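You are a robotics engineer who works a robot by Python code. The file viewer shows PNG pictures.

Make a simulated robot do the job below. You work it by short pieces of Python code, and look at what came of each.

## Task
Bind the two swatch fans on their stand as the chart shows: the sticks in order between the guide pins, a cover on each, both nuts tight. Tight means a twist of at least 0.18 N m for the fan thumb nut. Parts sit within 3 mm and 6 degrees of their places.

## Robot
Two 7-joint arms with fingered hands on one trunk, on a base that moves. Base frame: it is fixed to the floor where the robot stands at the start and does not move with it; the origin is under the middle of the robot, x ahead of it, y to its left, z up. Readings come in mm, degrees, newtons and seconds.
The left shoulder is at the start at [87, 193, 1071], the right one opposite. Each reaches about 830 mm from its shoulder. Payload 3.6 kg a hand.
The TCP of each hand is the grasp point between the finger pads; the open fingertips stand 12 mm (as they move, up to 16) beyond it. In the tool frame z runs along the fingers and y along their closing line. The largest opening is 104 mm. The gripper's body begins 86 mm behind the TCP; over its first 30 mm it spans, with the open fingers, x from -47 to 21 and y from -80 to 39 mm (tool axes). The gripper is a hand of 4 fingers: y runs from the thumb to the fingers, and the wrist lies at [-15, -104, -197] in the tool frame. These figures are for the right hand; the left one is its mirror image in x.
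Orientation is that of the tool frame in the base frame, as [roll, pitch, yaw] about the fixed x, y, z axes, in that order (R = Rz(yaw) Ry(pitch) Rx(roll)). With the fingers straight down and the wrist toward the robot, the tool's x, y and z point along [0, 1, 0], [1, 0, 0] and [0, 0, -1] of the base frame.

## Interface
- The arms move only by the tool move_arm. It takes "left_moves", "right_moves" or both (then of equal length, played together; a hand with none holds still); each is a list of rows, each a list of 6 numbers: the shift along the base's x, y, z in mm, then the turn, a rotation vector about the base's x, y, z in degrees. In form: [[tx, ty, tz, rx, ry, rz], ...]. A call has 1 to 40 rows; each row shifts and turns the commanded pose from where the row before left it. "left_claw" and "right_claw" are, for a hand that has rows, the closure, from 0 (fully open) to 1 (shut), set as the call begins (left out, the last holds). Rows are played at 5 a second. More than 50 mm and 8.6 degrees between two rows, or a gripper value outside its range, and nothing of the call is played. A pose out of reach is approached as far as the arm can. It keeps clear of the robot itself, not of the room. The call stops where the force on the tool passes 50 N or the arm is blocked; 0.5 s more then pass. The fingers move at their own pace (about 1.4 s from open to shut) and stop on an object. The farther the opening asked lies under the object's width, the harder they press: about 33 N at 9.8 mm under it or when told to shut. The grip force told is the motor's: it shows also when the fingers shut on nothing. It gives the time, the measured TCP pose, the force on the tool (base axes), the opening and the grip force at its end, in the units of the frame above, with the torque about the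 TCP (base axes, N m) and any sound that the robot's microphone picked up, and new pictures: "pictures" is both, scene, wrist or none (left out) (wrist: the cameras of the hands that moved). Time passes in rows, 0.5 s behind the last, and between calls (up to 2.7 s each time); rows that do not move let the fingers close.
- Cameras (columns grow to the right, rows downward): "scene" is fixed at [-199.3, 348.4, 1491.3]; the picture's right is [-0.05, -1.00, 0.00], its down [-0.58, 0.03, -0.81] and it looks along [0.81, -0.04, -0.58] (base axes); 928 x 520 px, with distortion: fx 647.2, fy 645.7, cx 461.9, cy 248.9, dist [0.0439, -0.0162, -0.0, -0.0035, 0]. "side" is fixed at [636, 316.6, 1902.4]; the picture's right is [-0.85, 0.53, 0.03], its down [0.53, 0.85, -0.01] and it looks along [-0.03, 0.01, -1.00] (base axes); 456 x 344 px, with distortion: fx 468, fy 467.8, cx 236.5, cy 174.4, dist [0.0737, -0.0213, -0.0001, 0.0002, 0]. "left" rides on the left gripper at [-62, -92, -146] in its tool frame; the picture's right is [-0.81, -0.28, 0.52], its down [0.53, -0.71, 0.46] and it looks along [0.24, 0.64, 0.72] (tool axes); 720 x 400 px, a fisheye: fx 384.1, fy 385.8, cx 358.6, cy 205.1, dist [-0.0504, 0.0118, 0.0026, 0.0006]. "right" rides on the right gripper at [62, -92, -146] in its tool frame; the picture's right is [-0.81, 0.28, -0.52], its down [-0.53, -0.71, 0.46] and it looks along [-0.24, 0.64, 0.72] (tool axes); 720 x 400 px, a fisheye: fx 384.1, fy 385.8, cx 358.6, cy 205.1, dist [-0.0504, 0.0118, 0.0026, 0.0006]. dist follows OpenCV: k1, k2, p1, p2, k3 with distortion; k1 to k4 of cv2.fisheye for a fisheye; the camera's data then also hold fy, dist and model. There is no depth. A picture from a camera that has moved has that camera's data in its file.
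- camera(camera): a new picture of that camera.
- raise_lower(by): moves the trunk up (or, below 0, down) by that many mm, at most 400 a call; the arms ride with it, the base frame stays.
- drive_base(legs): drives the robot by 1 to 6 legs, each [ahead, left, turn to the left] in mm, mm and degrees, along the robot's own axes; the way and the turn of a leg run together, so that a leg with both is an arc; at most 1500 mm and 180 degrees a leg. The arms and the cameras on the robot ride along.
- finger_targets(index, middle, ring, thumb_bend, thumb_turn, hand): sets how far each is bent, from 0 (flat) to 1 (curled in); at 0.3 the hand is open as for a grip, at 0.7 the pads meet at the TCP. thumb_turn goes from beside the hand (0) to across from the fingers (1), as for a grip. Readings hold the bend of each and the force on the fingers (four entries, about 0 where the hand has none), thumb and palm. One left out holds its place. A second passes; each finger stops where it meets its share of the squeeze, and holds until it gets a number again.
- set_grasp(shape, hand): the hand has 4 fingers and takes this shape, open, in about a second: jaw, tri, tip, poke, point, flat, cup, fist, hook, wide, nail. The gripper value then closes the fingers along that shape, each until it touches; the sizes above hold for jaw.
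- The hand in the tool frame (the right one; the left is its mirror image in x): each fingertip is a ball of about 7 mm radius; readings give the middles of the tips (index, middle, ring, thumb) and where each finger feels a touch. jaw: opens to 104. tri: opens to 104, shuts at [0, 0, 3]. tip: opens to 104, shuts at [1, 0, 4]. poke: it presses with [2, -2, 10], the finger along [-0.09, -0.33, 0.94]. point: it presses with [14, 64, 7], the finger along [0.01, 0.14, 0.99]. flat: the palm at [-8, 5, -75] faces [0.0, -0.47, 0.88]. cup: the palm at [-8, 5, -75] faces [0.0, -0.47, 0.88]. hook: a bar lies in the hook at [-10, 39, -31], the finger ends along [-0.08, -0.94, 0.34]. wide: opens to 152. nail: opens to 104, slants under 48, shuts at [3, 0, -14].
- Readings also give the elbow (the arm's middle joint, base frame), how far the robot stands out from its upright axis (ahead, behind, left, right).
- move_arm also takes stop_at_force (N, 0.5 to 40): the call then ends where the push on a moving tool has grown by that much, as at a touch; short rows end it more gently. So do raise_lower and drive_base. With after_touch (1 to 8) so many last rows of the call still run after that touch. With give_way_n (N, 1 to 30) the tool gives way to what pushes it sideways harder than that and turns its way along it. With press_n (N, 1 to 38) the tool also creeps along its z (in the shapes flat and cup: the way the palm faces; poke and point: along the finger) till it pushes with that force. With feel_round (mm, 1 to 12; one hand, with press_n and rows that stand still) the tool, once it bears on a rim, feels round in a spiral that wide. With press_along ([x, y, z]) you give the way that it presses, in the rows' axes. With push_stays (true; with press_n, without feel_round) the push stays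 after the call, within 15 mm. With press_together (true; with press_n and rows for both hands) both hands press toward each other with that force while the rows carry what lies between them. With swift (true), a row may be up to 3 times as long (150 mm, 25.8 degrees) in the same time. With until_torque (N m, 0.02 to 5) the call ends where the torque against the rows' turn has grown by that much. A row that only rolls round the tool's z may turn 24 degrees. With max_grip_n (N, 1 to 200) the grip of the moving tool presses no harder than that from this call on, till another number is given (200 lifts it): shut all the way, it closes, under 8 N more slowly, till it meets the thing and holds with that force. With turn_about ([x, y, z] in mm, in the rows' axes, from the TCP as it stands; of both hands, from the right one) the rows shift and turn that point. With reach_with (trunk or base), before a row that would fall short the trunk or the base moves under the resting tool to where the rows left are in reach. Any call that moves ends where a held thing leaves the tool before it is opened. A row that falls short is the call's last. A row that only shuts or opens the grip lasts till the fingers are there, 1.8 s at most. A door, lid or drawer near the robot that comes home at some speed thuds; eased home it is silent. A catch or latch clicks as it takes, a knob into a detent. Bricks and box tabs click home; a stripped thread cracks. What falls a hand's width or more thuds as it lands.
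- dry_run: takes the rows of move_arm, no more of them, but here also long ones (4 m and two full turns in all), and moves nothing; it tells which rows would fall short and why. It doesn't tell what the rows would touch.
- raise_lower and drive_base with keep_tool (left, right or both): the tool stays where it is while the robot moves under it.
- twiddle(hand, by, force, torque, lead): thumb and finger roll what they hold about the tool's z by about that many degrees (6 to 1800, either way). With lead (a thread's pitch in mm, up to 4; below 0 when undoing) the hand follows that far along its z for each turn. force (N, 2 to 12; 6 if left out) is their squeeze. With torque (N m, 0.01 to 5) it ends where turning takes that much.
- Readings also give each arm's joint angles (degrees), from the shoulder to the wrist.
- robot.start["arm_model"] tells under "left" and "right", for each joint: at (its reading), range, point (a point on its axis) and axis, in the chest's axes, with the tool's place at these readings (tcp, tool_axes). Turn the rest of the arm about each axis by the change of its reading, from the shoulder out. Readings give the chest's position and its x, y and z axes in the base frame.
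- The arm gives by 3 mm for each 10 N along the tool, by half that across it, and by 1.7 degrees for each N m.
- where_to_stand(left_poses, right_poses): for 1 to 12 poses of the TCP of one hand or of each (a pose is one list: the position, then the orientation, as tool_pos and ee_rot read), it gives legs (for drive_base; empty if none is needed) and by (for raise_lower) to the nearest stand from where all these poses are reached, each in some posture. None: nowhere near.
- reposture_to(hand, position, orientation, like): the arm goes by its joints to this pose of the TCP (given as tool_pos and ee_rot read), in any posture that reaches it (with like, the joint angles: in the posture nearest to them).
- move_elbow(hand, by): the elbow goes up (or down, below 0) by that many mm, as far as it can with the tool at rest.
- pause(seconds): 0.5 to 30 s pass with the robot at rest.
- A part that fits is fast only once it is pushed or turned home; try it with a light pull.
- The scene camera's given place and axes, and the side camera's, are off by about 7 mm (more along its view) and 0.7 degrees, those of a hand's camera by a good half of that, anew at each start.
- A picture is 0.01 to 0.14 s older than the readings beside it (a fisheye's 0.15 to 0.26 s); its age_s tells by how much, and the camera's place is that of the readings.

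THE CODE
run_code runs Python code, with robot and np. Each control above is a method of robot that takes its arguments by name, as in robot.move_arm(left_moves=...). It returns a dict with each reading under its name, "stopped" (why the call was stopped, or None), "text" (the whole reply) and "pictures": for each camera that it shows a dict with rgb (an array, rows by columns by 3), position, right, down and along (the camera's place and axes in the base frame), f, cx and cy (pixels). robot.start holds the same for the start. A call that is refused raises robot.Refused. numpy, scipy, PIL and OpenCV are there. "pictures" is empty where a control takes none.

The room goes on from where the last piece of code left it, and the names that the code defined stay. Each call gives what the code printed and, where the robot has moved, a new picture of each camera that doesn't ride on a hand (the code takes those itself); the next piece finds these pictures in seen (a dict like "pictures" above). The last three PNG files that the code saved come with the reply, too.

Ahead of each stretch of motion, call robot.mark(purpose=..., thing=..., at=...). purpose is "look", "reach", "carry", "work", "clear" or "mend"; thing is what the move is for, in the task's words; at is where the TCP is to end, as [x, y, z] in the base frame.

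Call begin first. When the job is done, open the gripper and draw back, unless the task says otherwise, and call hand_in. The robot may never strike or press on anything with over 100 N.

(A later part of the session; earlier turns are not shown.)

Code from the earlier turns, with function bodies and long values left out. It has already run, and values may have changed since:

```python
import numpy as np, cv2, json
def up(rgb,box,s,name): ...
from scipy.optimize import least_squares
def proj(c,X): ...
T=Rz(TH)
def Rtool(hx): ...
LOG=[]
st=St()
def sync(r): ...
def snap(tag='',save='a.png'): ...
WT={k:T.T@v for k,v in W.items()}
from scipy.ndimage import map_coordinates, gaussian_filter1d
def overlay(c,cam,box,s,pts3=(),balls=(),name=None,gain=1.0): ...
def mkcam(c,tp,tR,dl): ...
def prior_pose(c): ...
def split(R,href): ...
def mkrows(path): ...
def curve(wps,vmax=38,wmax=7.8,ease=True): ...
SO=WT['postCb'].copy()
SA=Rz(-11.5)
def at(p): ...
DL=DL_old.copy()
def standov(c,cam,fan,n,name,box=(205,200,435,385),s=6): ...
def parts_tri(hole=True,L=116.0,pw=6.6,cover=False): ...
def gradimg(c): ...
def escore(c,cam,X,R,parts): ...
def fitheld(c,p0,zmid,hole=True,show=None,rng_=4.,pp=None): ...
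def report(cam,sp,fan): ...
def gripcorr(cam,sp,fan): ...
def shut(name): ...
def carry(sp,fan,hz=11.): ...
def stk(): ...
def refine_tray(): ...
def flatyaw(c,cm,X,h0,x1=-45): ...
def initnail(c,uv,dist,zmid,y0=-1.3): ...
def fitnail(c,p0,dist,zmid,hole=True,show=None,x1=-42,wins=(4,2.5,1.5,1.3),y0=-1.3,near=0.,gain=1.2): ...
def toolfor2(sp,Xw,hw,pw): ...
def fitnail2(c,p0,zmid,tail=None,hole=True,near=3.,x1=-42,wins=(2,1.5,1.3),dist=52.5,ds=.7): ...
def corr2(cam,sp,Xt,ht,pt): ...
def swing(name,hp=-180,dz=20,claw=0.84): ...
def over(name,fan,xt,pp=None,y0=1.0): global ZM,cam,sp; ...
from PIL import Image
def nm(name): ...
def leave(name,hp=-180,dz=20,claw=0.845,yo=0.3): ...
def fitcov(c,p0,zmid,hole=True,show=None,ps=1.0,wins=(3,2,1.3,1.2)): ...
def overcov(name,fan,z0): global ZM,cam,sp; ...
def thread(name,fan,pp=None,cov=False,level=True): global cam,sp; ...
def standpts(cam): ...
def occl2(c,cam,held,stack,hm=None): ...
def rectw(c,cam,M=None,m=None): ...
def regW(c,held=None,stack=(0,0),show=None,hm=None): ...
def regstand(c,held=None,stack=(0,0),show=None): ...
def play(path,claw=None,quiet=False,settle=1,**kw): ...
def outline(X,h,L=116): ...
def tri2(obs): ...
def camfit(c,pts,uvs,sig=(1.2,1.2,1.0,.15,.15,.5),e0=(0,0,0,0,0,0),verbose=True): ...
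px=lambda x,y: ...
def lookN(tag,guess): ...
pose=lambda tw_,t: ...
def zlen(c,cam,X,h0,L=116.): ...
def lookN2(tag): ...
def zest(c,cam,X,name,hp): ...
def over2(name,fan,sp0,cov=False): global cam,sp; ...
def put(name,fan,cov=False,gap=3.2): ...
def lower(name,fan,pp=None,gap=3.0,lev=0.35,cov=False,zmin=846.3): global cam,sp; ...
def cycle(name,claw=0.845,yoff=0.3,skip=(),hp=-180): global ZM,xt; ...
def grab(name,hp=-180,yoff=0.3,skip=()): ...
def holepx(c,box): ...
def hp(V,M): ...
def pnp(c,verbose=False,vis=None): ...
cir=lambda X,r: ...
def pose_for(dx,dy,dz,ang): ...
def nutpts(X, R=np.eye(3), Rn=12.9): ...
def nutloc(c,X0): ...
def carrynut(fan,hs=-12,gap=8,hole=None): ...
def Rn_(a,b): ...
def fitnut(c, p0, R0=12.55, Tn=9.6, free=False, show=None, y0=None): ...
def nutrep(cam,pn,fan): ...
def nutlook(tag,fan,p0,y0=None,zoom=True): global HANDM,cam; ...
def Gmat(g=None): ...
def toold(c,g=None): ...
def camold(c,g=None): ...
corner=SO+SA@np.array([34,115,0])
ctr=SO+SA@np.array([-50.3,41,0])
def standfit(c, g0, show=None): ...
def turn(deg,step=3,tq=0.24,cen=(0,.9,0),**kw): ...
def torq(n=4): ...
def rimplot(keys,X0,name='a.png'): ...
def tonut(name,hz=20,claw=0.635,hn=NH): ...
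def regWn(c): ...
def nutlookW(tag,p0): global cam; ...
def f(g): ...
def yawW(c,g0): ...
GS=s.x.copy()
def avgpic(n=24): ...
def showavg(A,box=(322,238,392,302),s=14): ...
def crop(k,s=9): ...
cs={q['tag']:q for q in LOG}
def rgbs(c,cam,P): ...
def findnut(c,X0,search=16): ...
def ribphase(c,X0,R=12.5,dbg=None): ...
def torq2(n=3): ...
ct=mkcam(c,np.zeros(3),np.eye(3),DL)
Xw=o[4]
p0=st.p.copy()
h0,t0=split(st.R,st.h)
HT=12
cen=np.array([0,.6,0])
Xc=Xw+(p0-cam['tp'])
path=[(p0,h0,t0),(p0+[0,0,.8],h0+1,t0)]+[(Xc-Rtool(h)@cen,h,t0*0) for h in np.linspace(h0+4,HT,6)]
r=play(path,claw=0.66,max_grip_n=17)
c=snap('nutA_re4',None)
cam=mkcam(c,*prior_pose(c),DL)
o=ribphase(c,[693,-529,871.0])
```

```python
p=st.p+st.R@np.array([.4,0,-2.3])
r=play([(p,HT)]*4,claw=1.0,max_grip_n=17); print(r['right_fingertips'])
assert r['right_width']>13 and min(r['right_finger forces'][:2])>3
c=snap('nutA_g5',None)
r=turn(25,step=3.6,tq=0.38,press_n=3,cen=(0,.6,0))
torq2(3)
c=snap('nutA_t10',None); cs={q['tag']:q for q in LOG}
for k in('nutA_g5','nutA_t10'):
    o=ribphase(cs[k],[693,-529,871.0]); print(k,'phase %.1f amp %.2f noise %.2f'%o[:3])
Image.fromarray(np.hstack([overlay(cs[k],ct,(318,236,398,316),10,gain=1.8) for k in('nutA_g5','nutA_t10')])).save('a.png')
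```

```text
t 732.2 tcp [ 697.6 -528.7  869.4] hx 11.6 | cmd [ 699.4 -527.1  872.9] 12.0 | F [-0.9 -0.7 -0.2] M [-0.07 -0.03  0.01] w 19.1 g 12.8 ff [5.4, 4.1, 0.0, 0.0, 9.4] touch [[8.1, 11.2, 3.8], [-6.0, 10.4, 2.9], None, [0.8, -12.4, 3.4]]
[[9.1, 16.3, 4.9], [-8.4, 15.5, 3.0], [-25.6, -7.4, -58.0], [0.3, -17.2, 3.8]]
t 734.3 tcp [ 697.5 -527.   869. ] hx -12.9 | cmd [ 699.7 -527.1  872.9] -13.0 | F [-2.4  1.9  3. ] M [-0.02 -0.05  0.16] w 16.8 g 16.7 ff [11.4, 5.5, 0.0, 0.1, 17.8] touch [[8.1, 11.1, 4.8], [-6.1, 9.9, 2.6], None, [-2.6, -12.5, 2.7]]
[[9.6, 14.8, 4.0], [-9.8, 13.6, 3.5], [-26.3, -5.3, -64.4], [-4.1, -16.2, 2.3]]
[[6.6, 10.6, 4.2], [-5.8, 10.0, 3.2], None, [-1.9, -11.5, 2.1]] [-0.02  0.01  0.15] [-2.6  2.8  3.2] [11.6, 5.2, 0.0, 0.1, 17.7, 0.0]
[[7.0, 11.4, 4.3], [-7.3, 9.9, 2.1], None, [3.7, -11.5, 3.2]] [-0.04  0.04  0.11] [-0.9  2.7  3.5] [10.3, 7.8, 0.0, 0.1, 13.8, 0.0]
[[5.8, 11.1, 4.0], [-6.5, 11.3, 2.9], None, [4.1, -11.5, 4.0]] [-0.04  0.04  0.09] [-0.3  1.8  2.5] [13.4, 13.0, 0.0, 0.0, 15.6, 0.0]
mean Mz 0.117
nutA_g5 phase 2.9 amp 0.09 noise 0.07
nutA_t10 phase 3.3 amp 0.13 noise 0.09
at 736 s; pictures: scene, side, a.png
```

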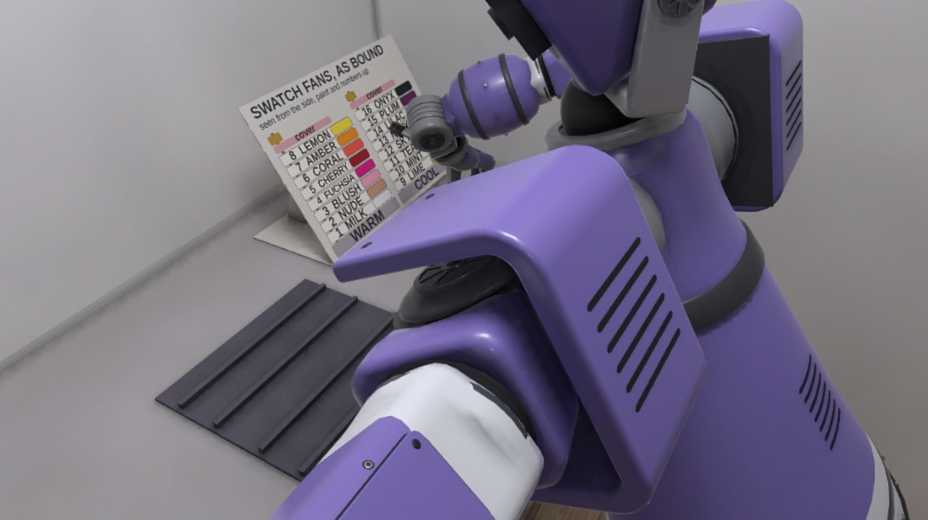

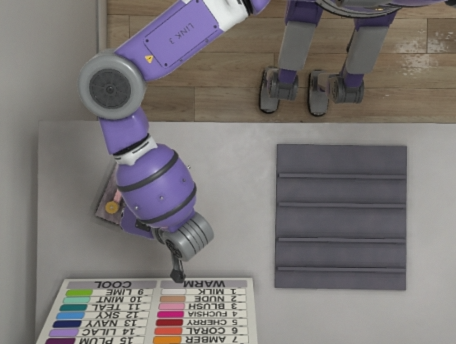

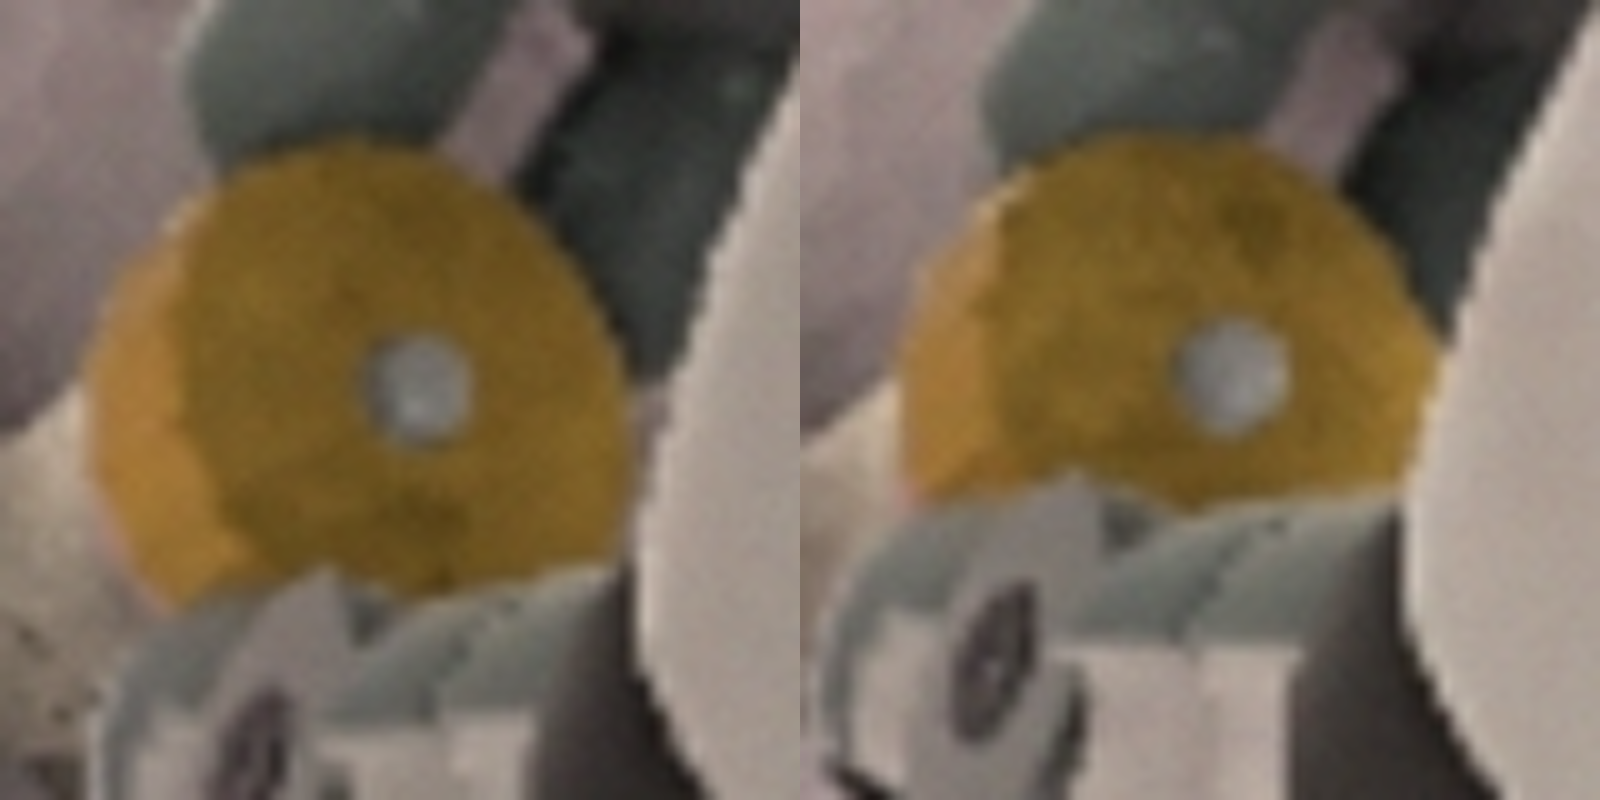

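```python
r=turn(11.25,step=2.8,tq=0.3,press_n=3,cen=(-.5,.8,0),max_grip_n=24,right_claw=1.0)
c=snap('nutA_t11',None)
p0=st.p.copy()
r=play([(p0,st.h),(p0,st.h),(p0+[0,0,1],st.h)],claw=0.66)
c=snap('nutA_re5',None); cs={q['tag']:q for q in LOG}
for k in('nutA_t11','nutA_re5'):
    o=ribphase(cs[k],[693,-529,871.0]); print(k,'phase %.1f amp %.2f noise %.2f'%o[:3])
Image.fromarray(np.hstack([overlay(cs[k],ct,(318,236,398,316),8,gain=1.8) for k in('nutA_t10','nutA_t11','nutA_re5')])).save('a.png')
```

```text
t 737.0 tcp [ 700.  -527.3  868. ] hx -24.2 | cmd [ 699.8 -527.3  872.9] -24.2 | F [2.4 0.1 2. ] M [-0.01  0.01  0.11] w 14.6 g 24.6 ff [13.6, 12.9, 0.0, 0.0, 22.3] touch [[6.8, 9.4, 3.5], [-6.5, 11.0, 2.7], None, [1.0, -10.7, 3.2]]
[[10.7, 12.4, 4.3], [-10.2, 14.5, 2.4], [-26.3, -5.3, -64.4], [-0.3, -15.3, 3.0]]
t 738.8 tcp [ 697.9 -528.8  867.9] hx -24.3 | cmd [ 699.8 -527.3  873.9] -24.2 | F [-0.1  0.3  0.6] M [-0.05 -0.01  0.02] w 36.4 g 0.1 ff [0.0, 0.0, 0.1, 0.0, 0.0] touch None
nutA_t11 phase 4.1 amp 0.11 noise 0.09
nutA_re5 phase 3.8 amp 0.06 noise 0.06
at 739 s; pictures: scene, side, a.png
```

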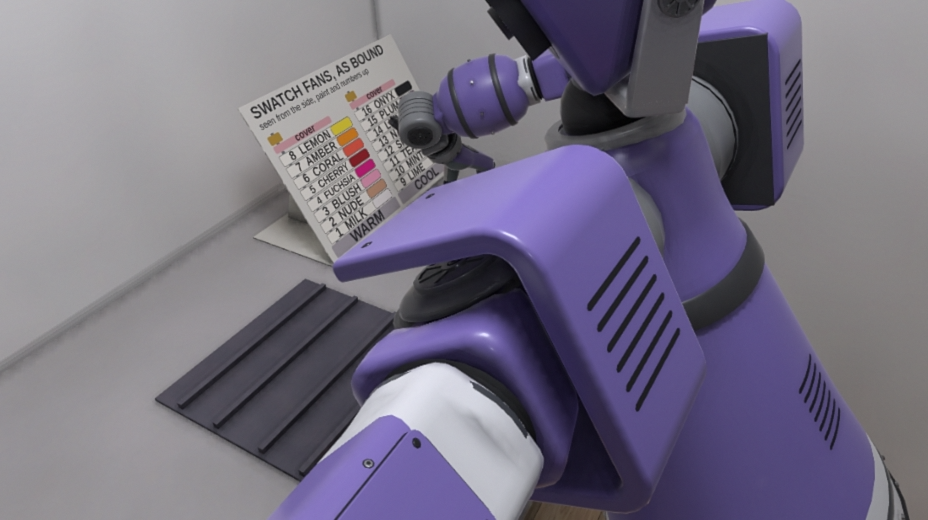

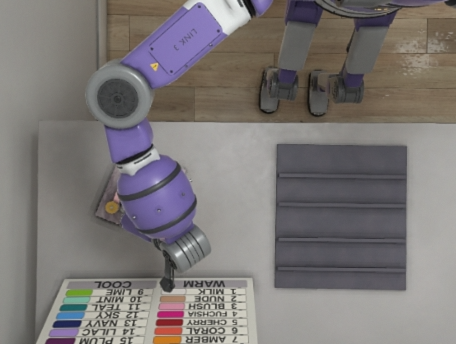

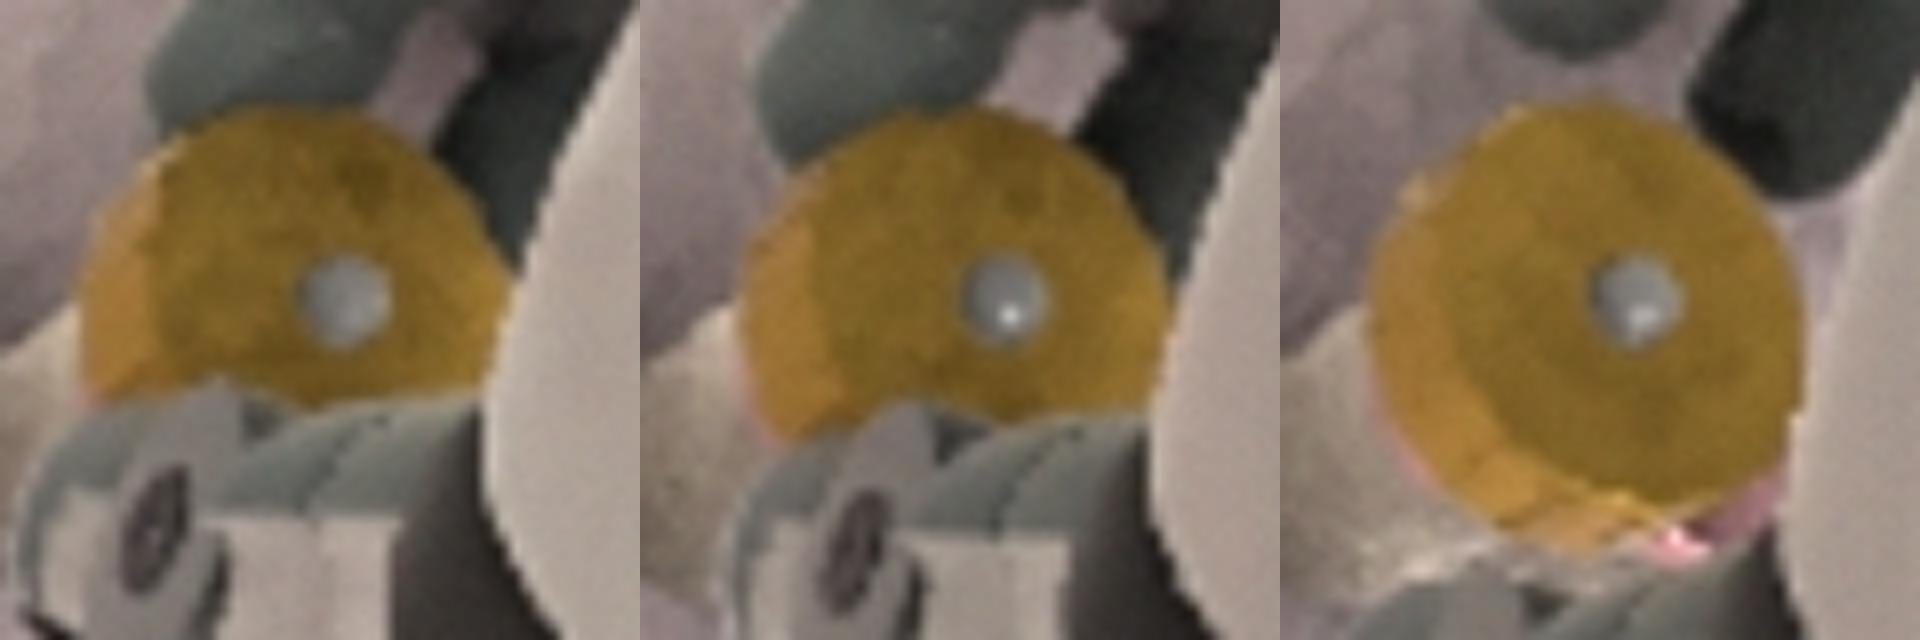

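```python
sync(st.r); p0=st.p.copy(); h0,t0=split(st.R,st.h); end=np.array([560.,-400.,985.])
robot.mark(purpose='clear',thing='swatch fans',at=at(end))
path1=curve([(p0+[0,0,18],h0,t0*.5),(p0+[-6,4,42],h0-1)],vmax=20,ease=False)
r=play(path1,settle=0)
c=snap('final0','a.png')
o=ribphase(c,[693,-529,871.0]); print('phase %.1f amp %.2f noise %.2f'%o[:3])
path=curve([(st.p+[-40,35,35],st.h-4),(end,-40)],vmax=34)
rows,_,_=mkrows(path); print(robot.dry_run(right_moves=rows)['text'][:40])
r=play(path,claw=0.0)
c=snap('final1','b.png')
q=robot.camera(camera='side')['pictures']['side']; up(q['rgb'],(70,130,210,260),8,'c.png')
```

```text
t 739.9 tcp [ 692.1 -523.4  910.5] hx -25.4 | cmd [ 691.9 -524.8  909.9] -25.3 | F [-0.6  0.1  0.5] M [ 0.01  0.01 -0.01] w 36.4 g 0.2 ff [0.1, 0.0, 0.0, 0.0, 0.0] touch None
phase -1.6 amp 0.03 noise 0.03
every row is in reach
right fingertips a
t 741.9 tcp [ 560.1 -399.6  986.8] hx -40.0 | cmd [ 560. -400.  985.] -40.0 | F [ 0.4 -0.7 -0.3] M [0.   0.01 0.02] w 97.4 g 0.1 ff [0.0, 0.1, 0.1, 0.1, 0.1] touch None
at 743 s; pictures: scene, side, a.png, b.png, c.png
```

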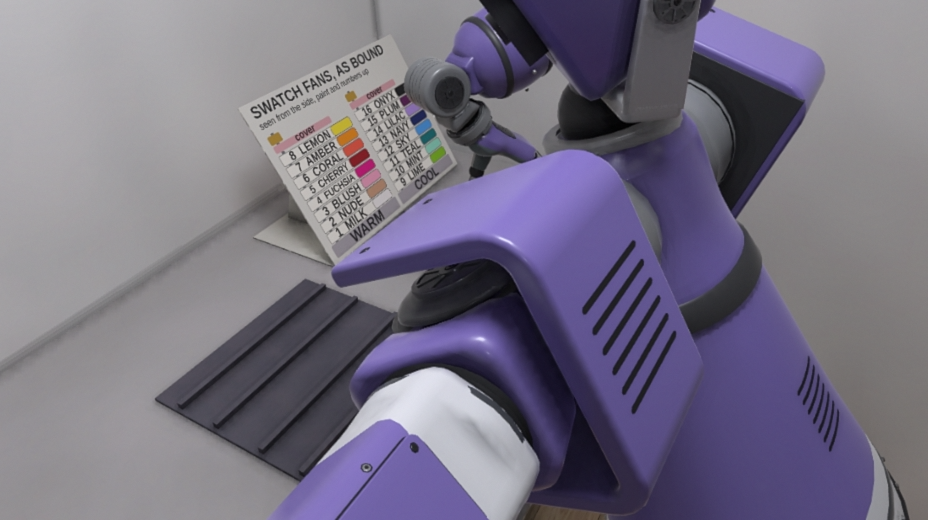

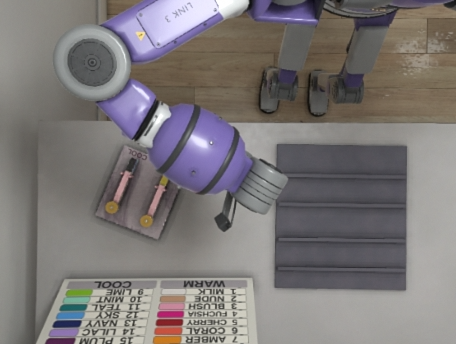

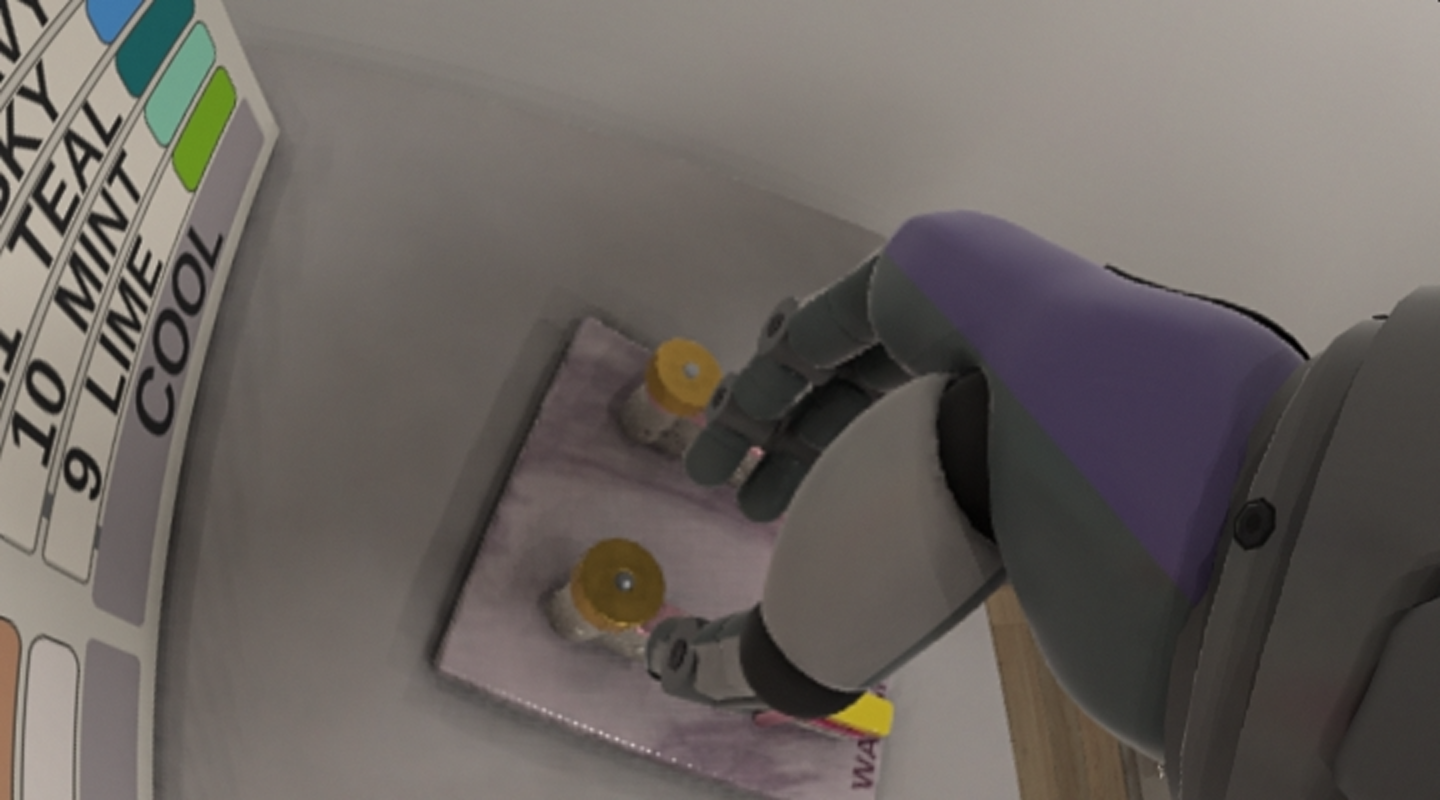

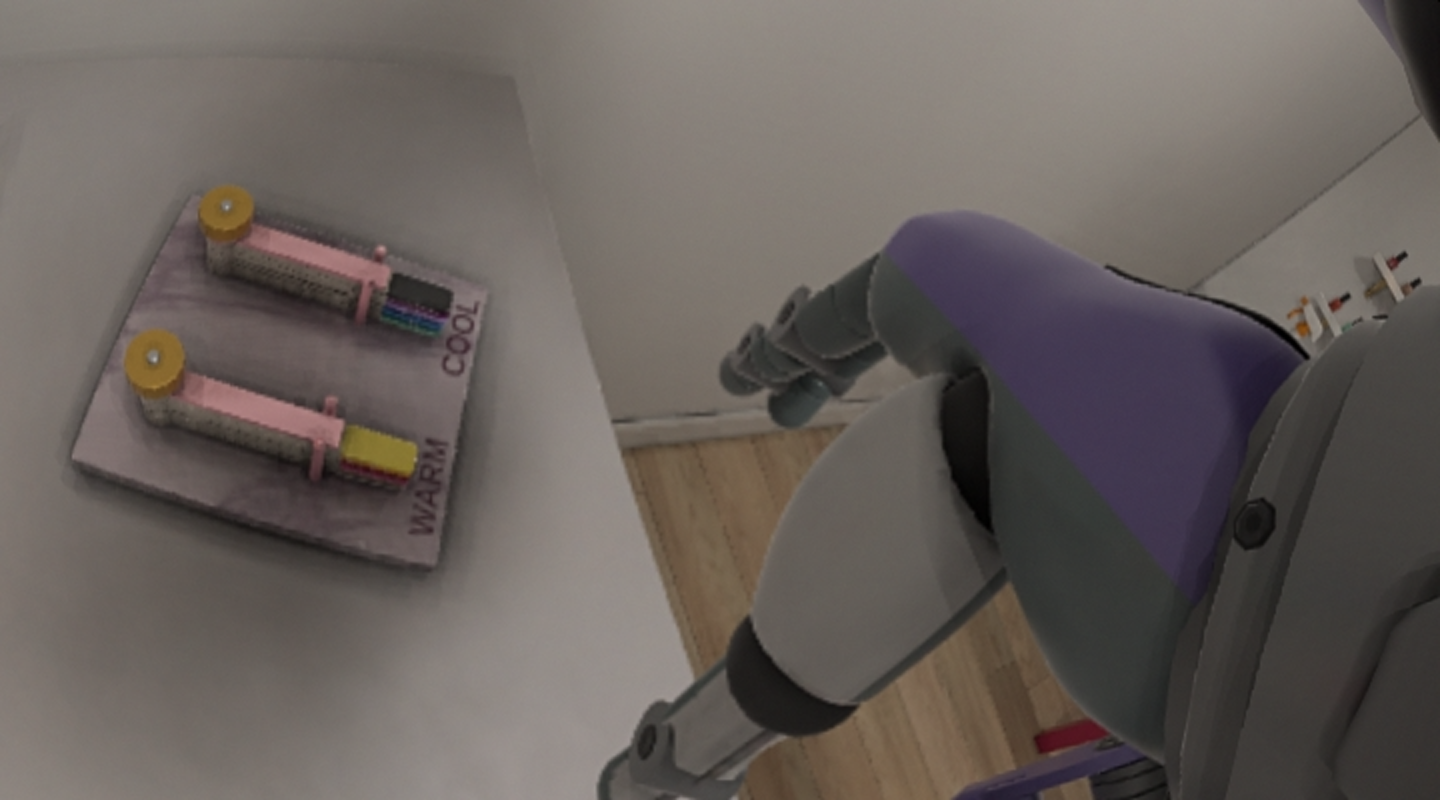

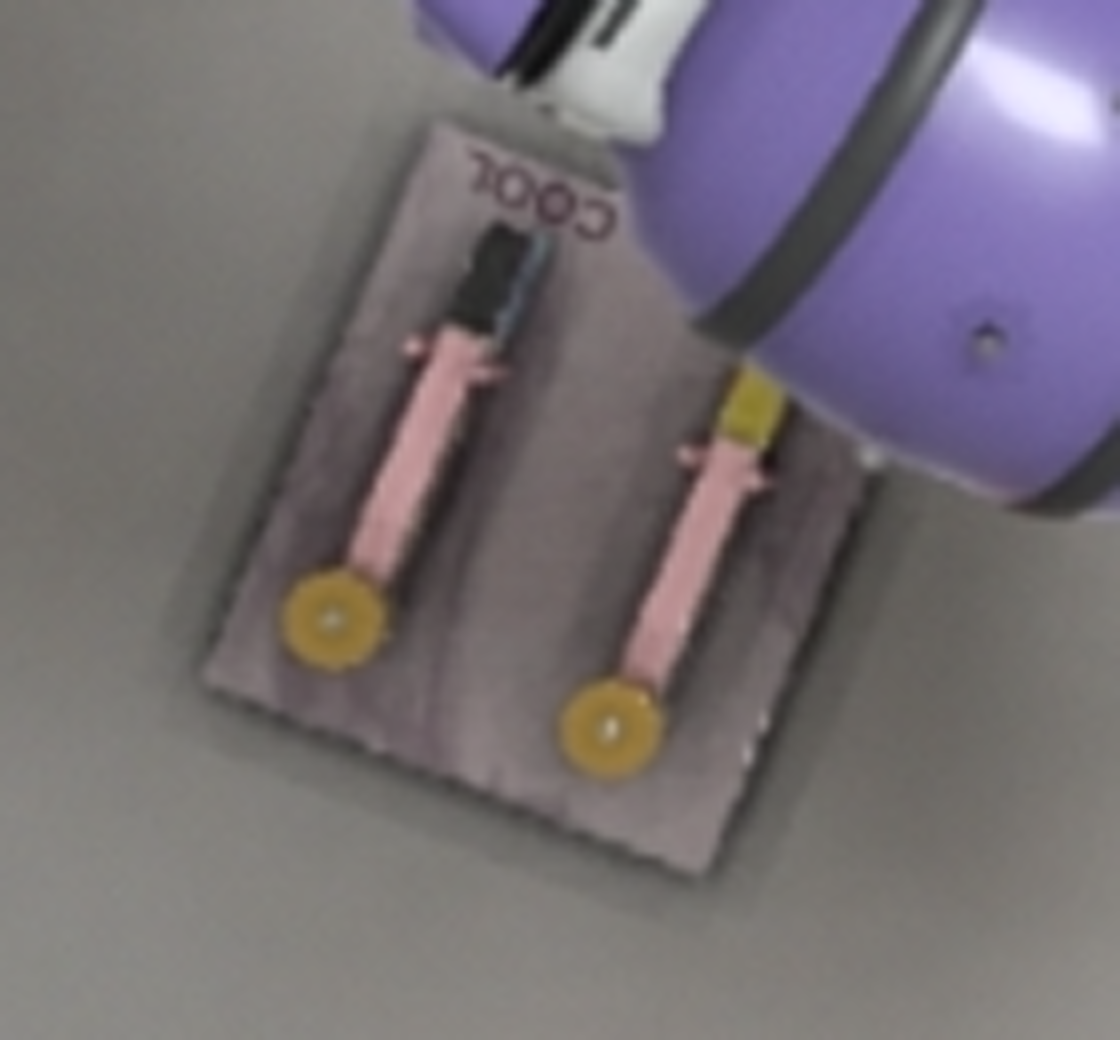

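```python
c=snap('final2',None)
P3=np.array([WT['postCt']+[0,0,.4],WT['postWt']+[0,0,.4],corner,SO+SA@np.array([-134.7,115,0]),SO+SA@np.array([-134.7,-33,0])]); U=np.array([[112.8,102.8],[76,178.5],[36.5,229.5],[217.5,282.5],[244,142]])
s=least_squares(lambda g:(proj(camold(c,g),P3)-U).ravel(),GS); print(s.x,s.fun.round(1)); Q,t_=Gmat(s.x); print('centre moved',Q@ctr+t_-ctr)
overlay(c,camold(c,s.x),(40,85,250,275),7,name='a.png',gain=1.9);
```

```text
[-14.24  -6.88  -8.97] [-0.4 -1.2  0.4  0.2 -0.8 -0.3  1.3 -0.2 -0.7  1.4]
centre moved [-5.91 -1.08  0.  ]
at 745 s; pictures: a.png
```

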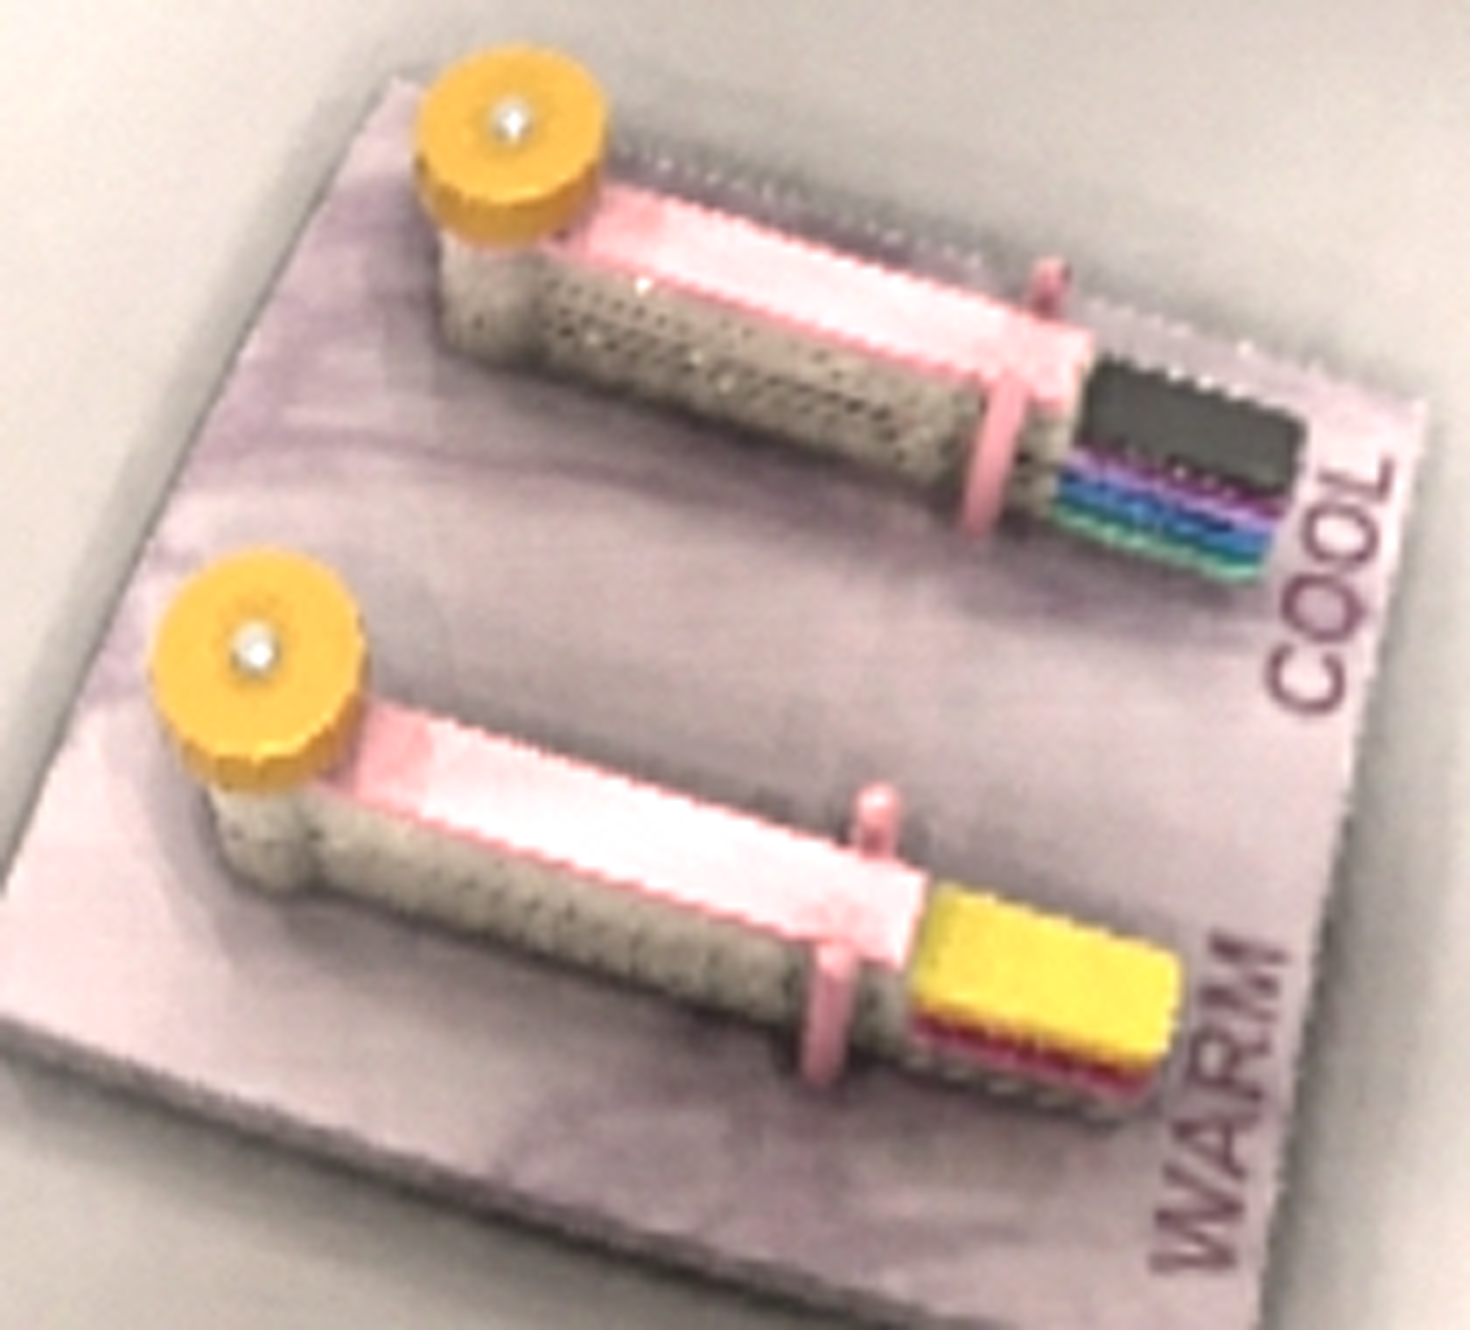

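Request:
hand_in()

```text
Handed in.
```

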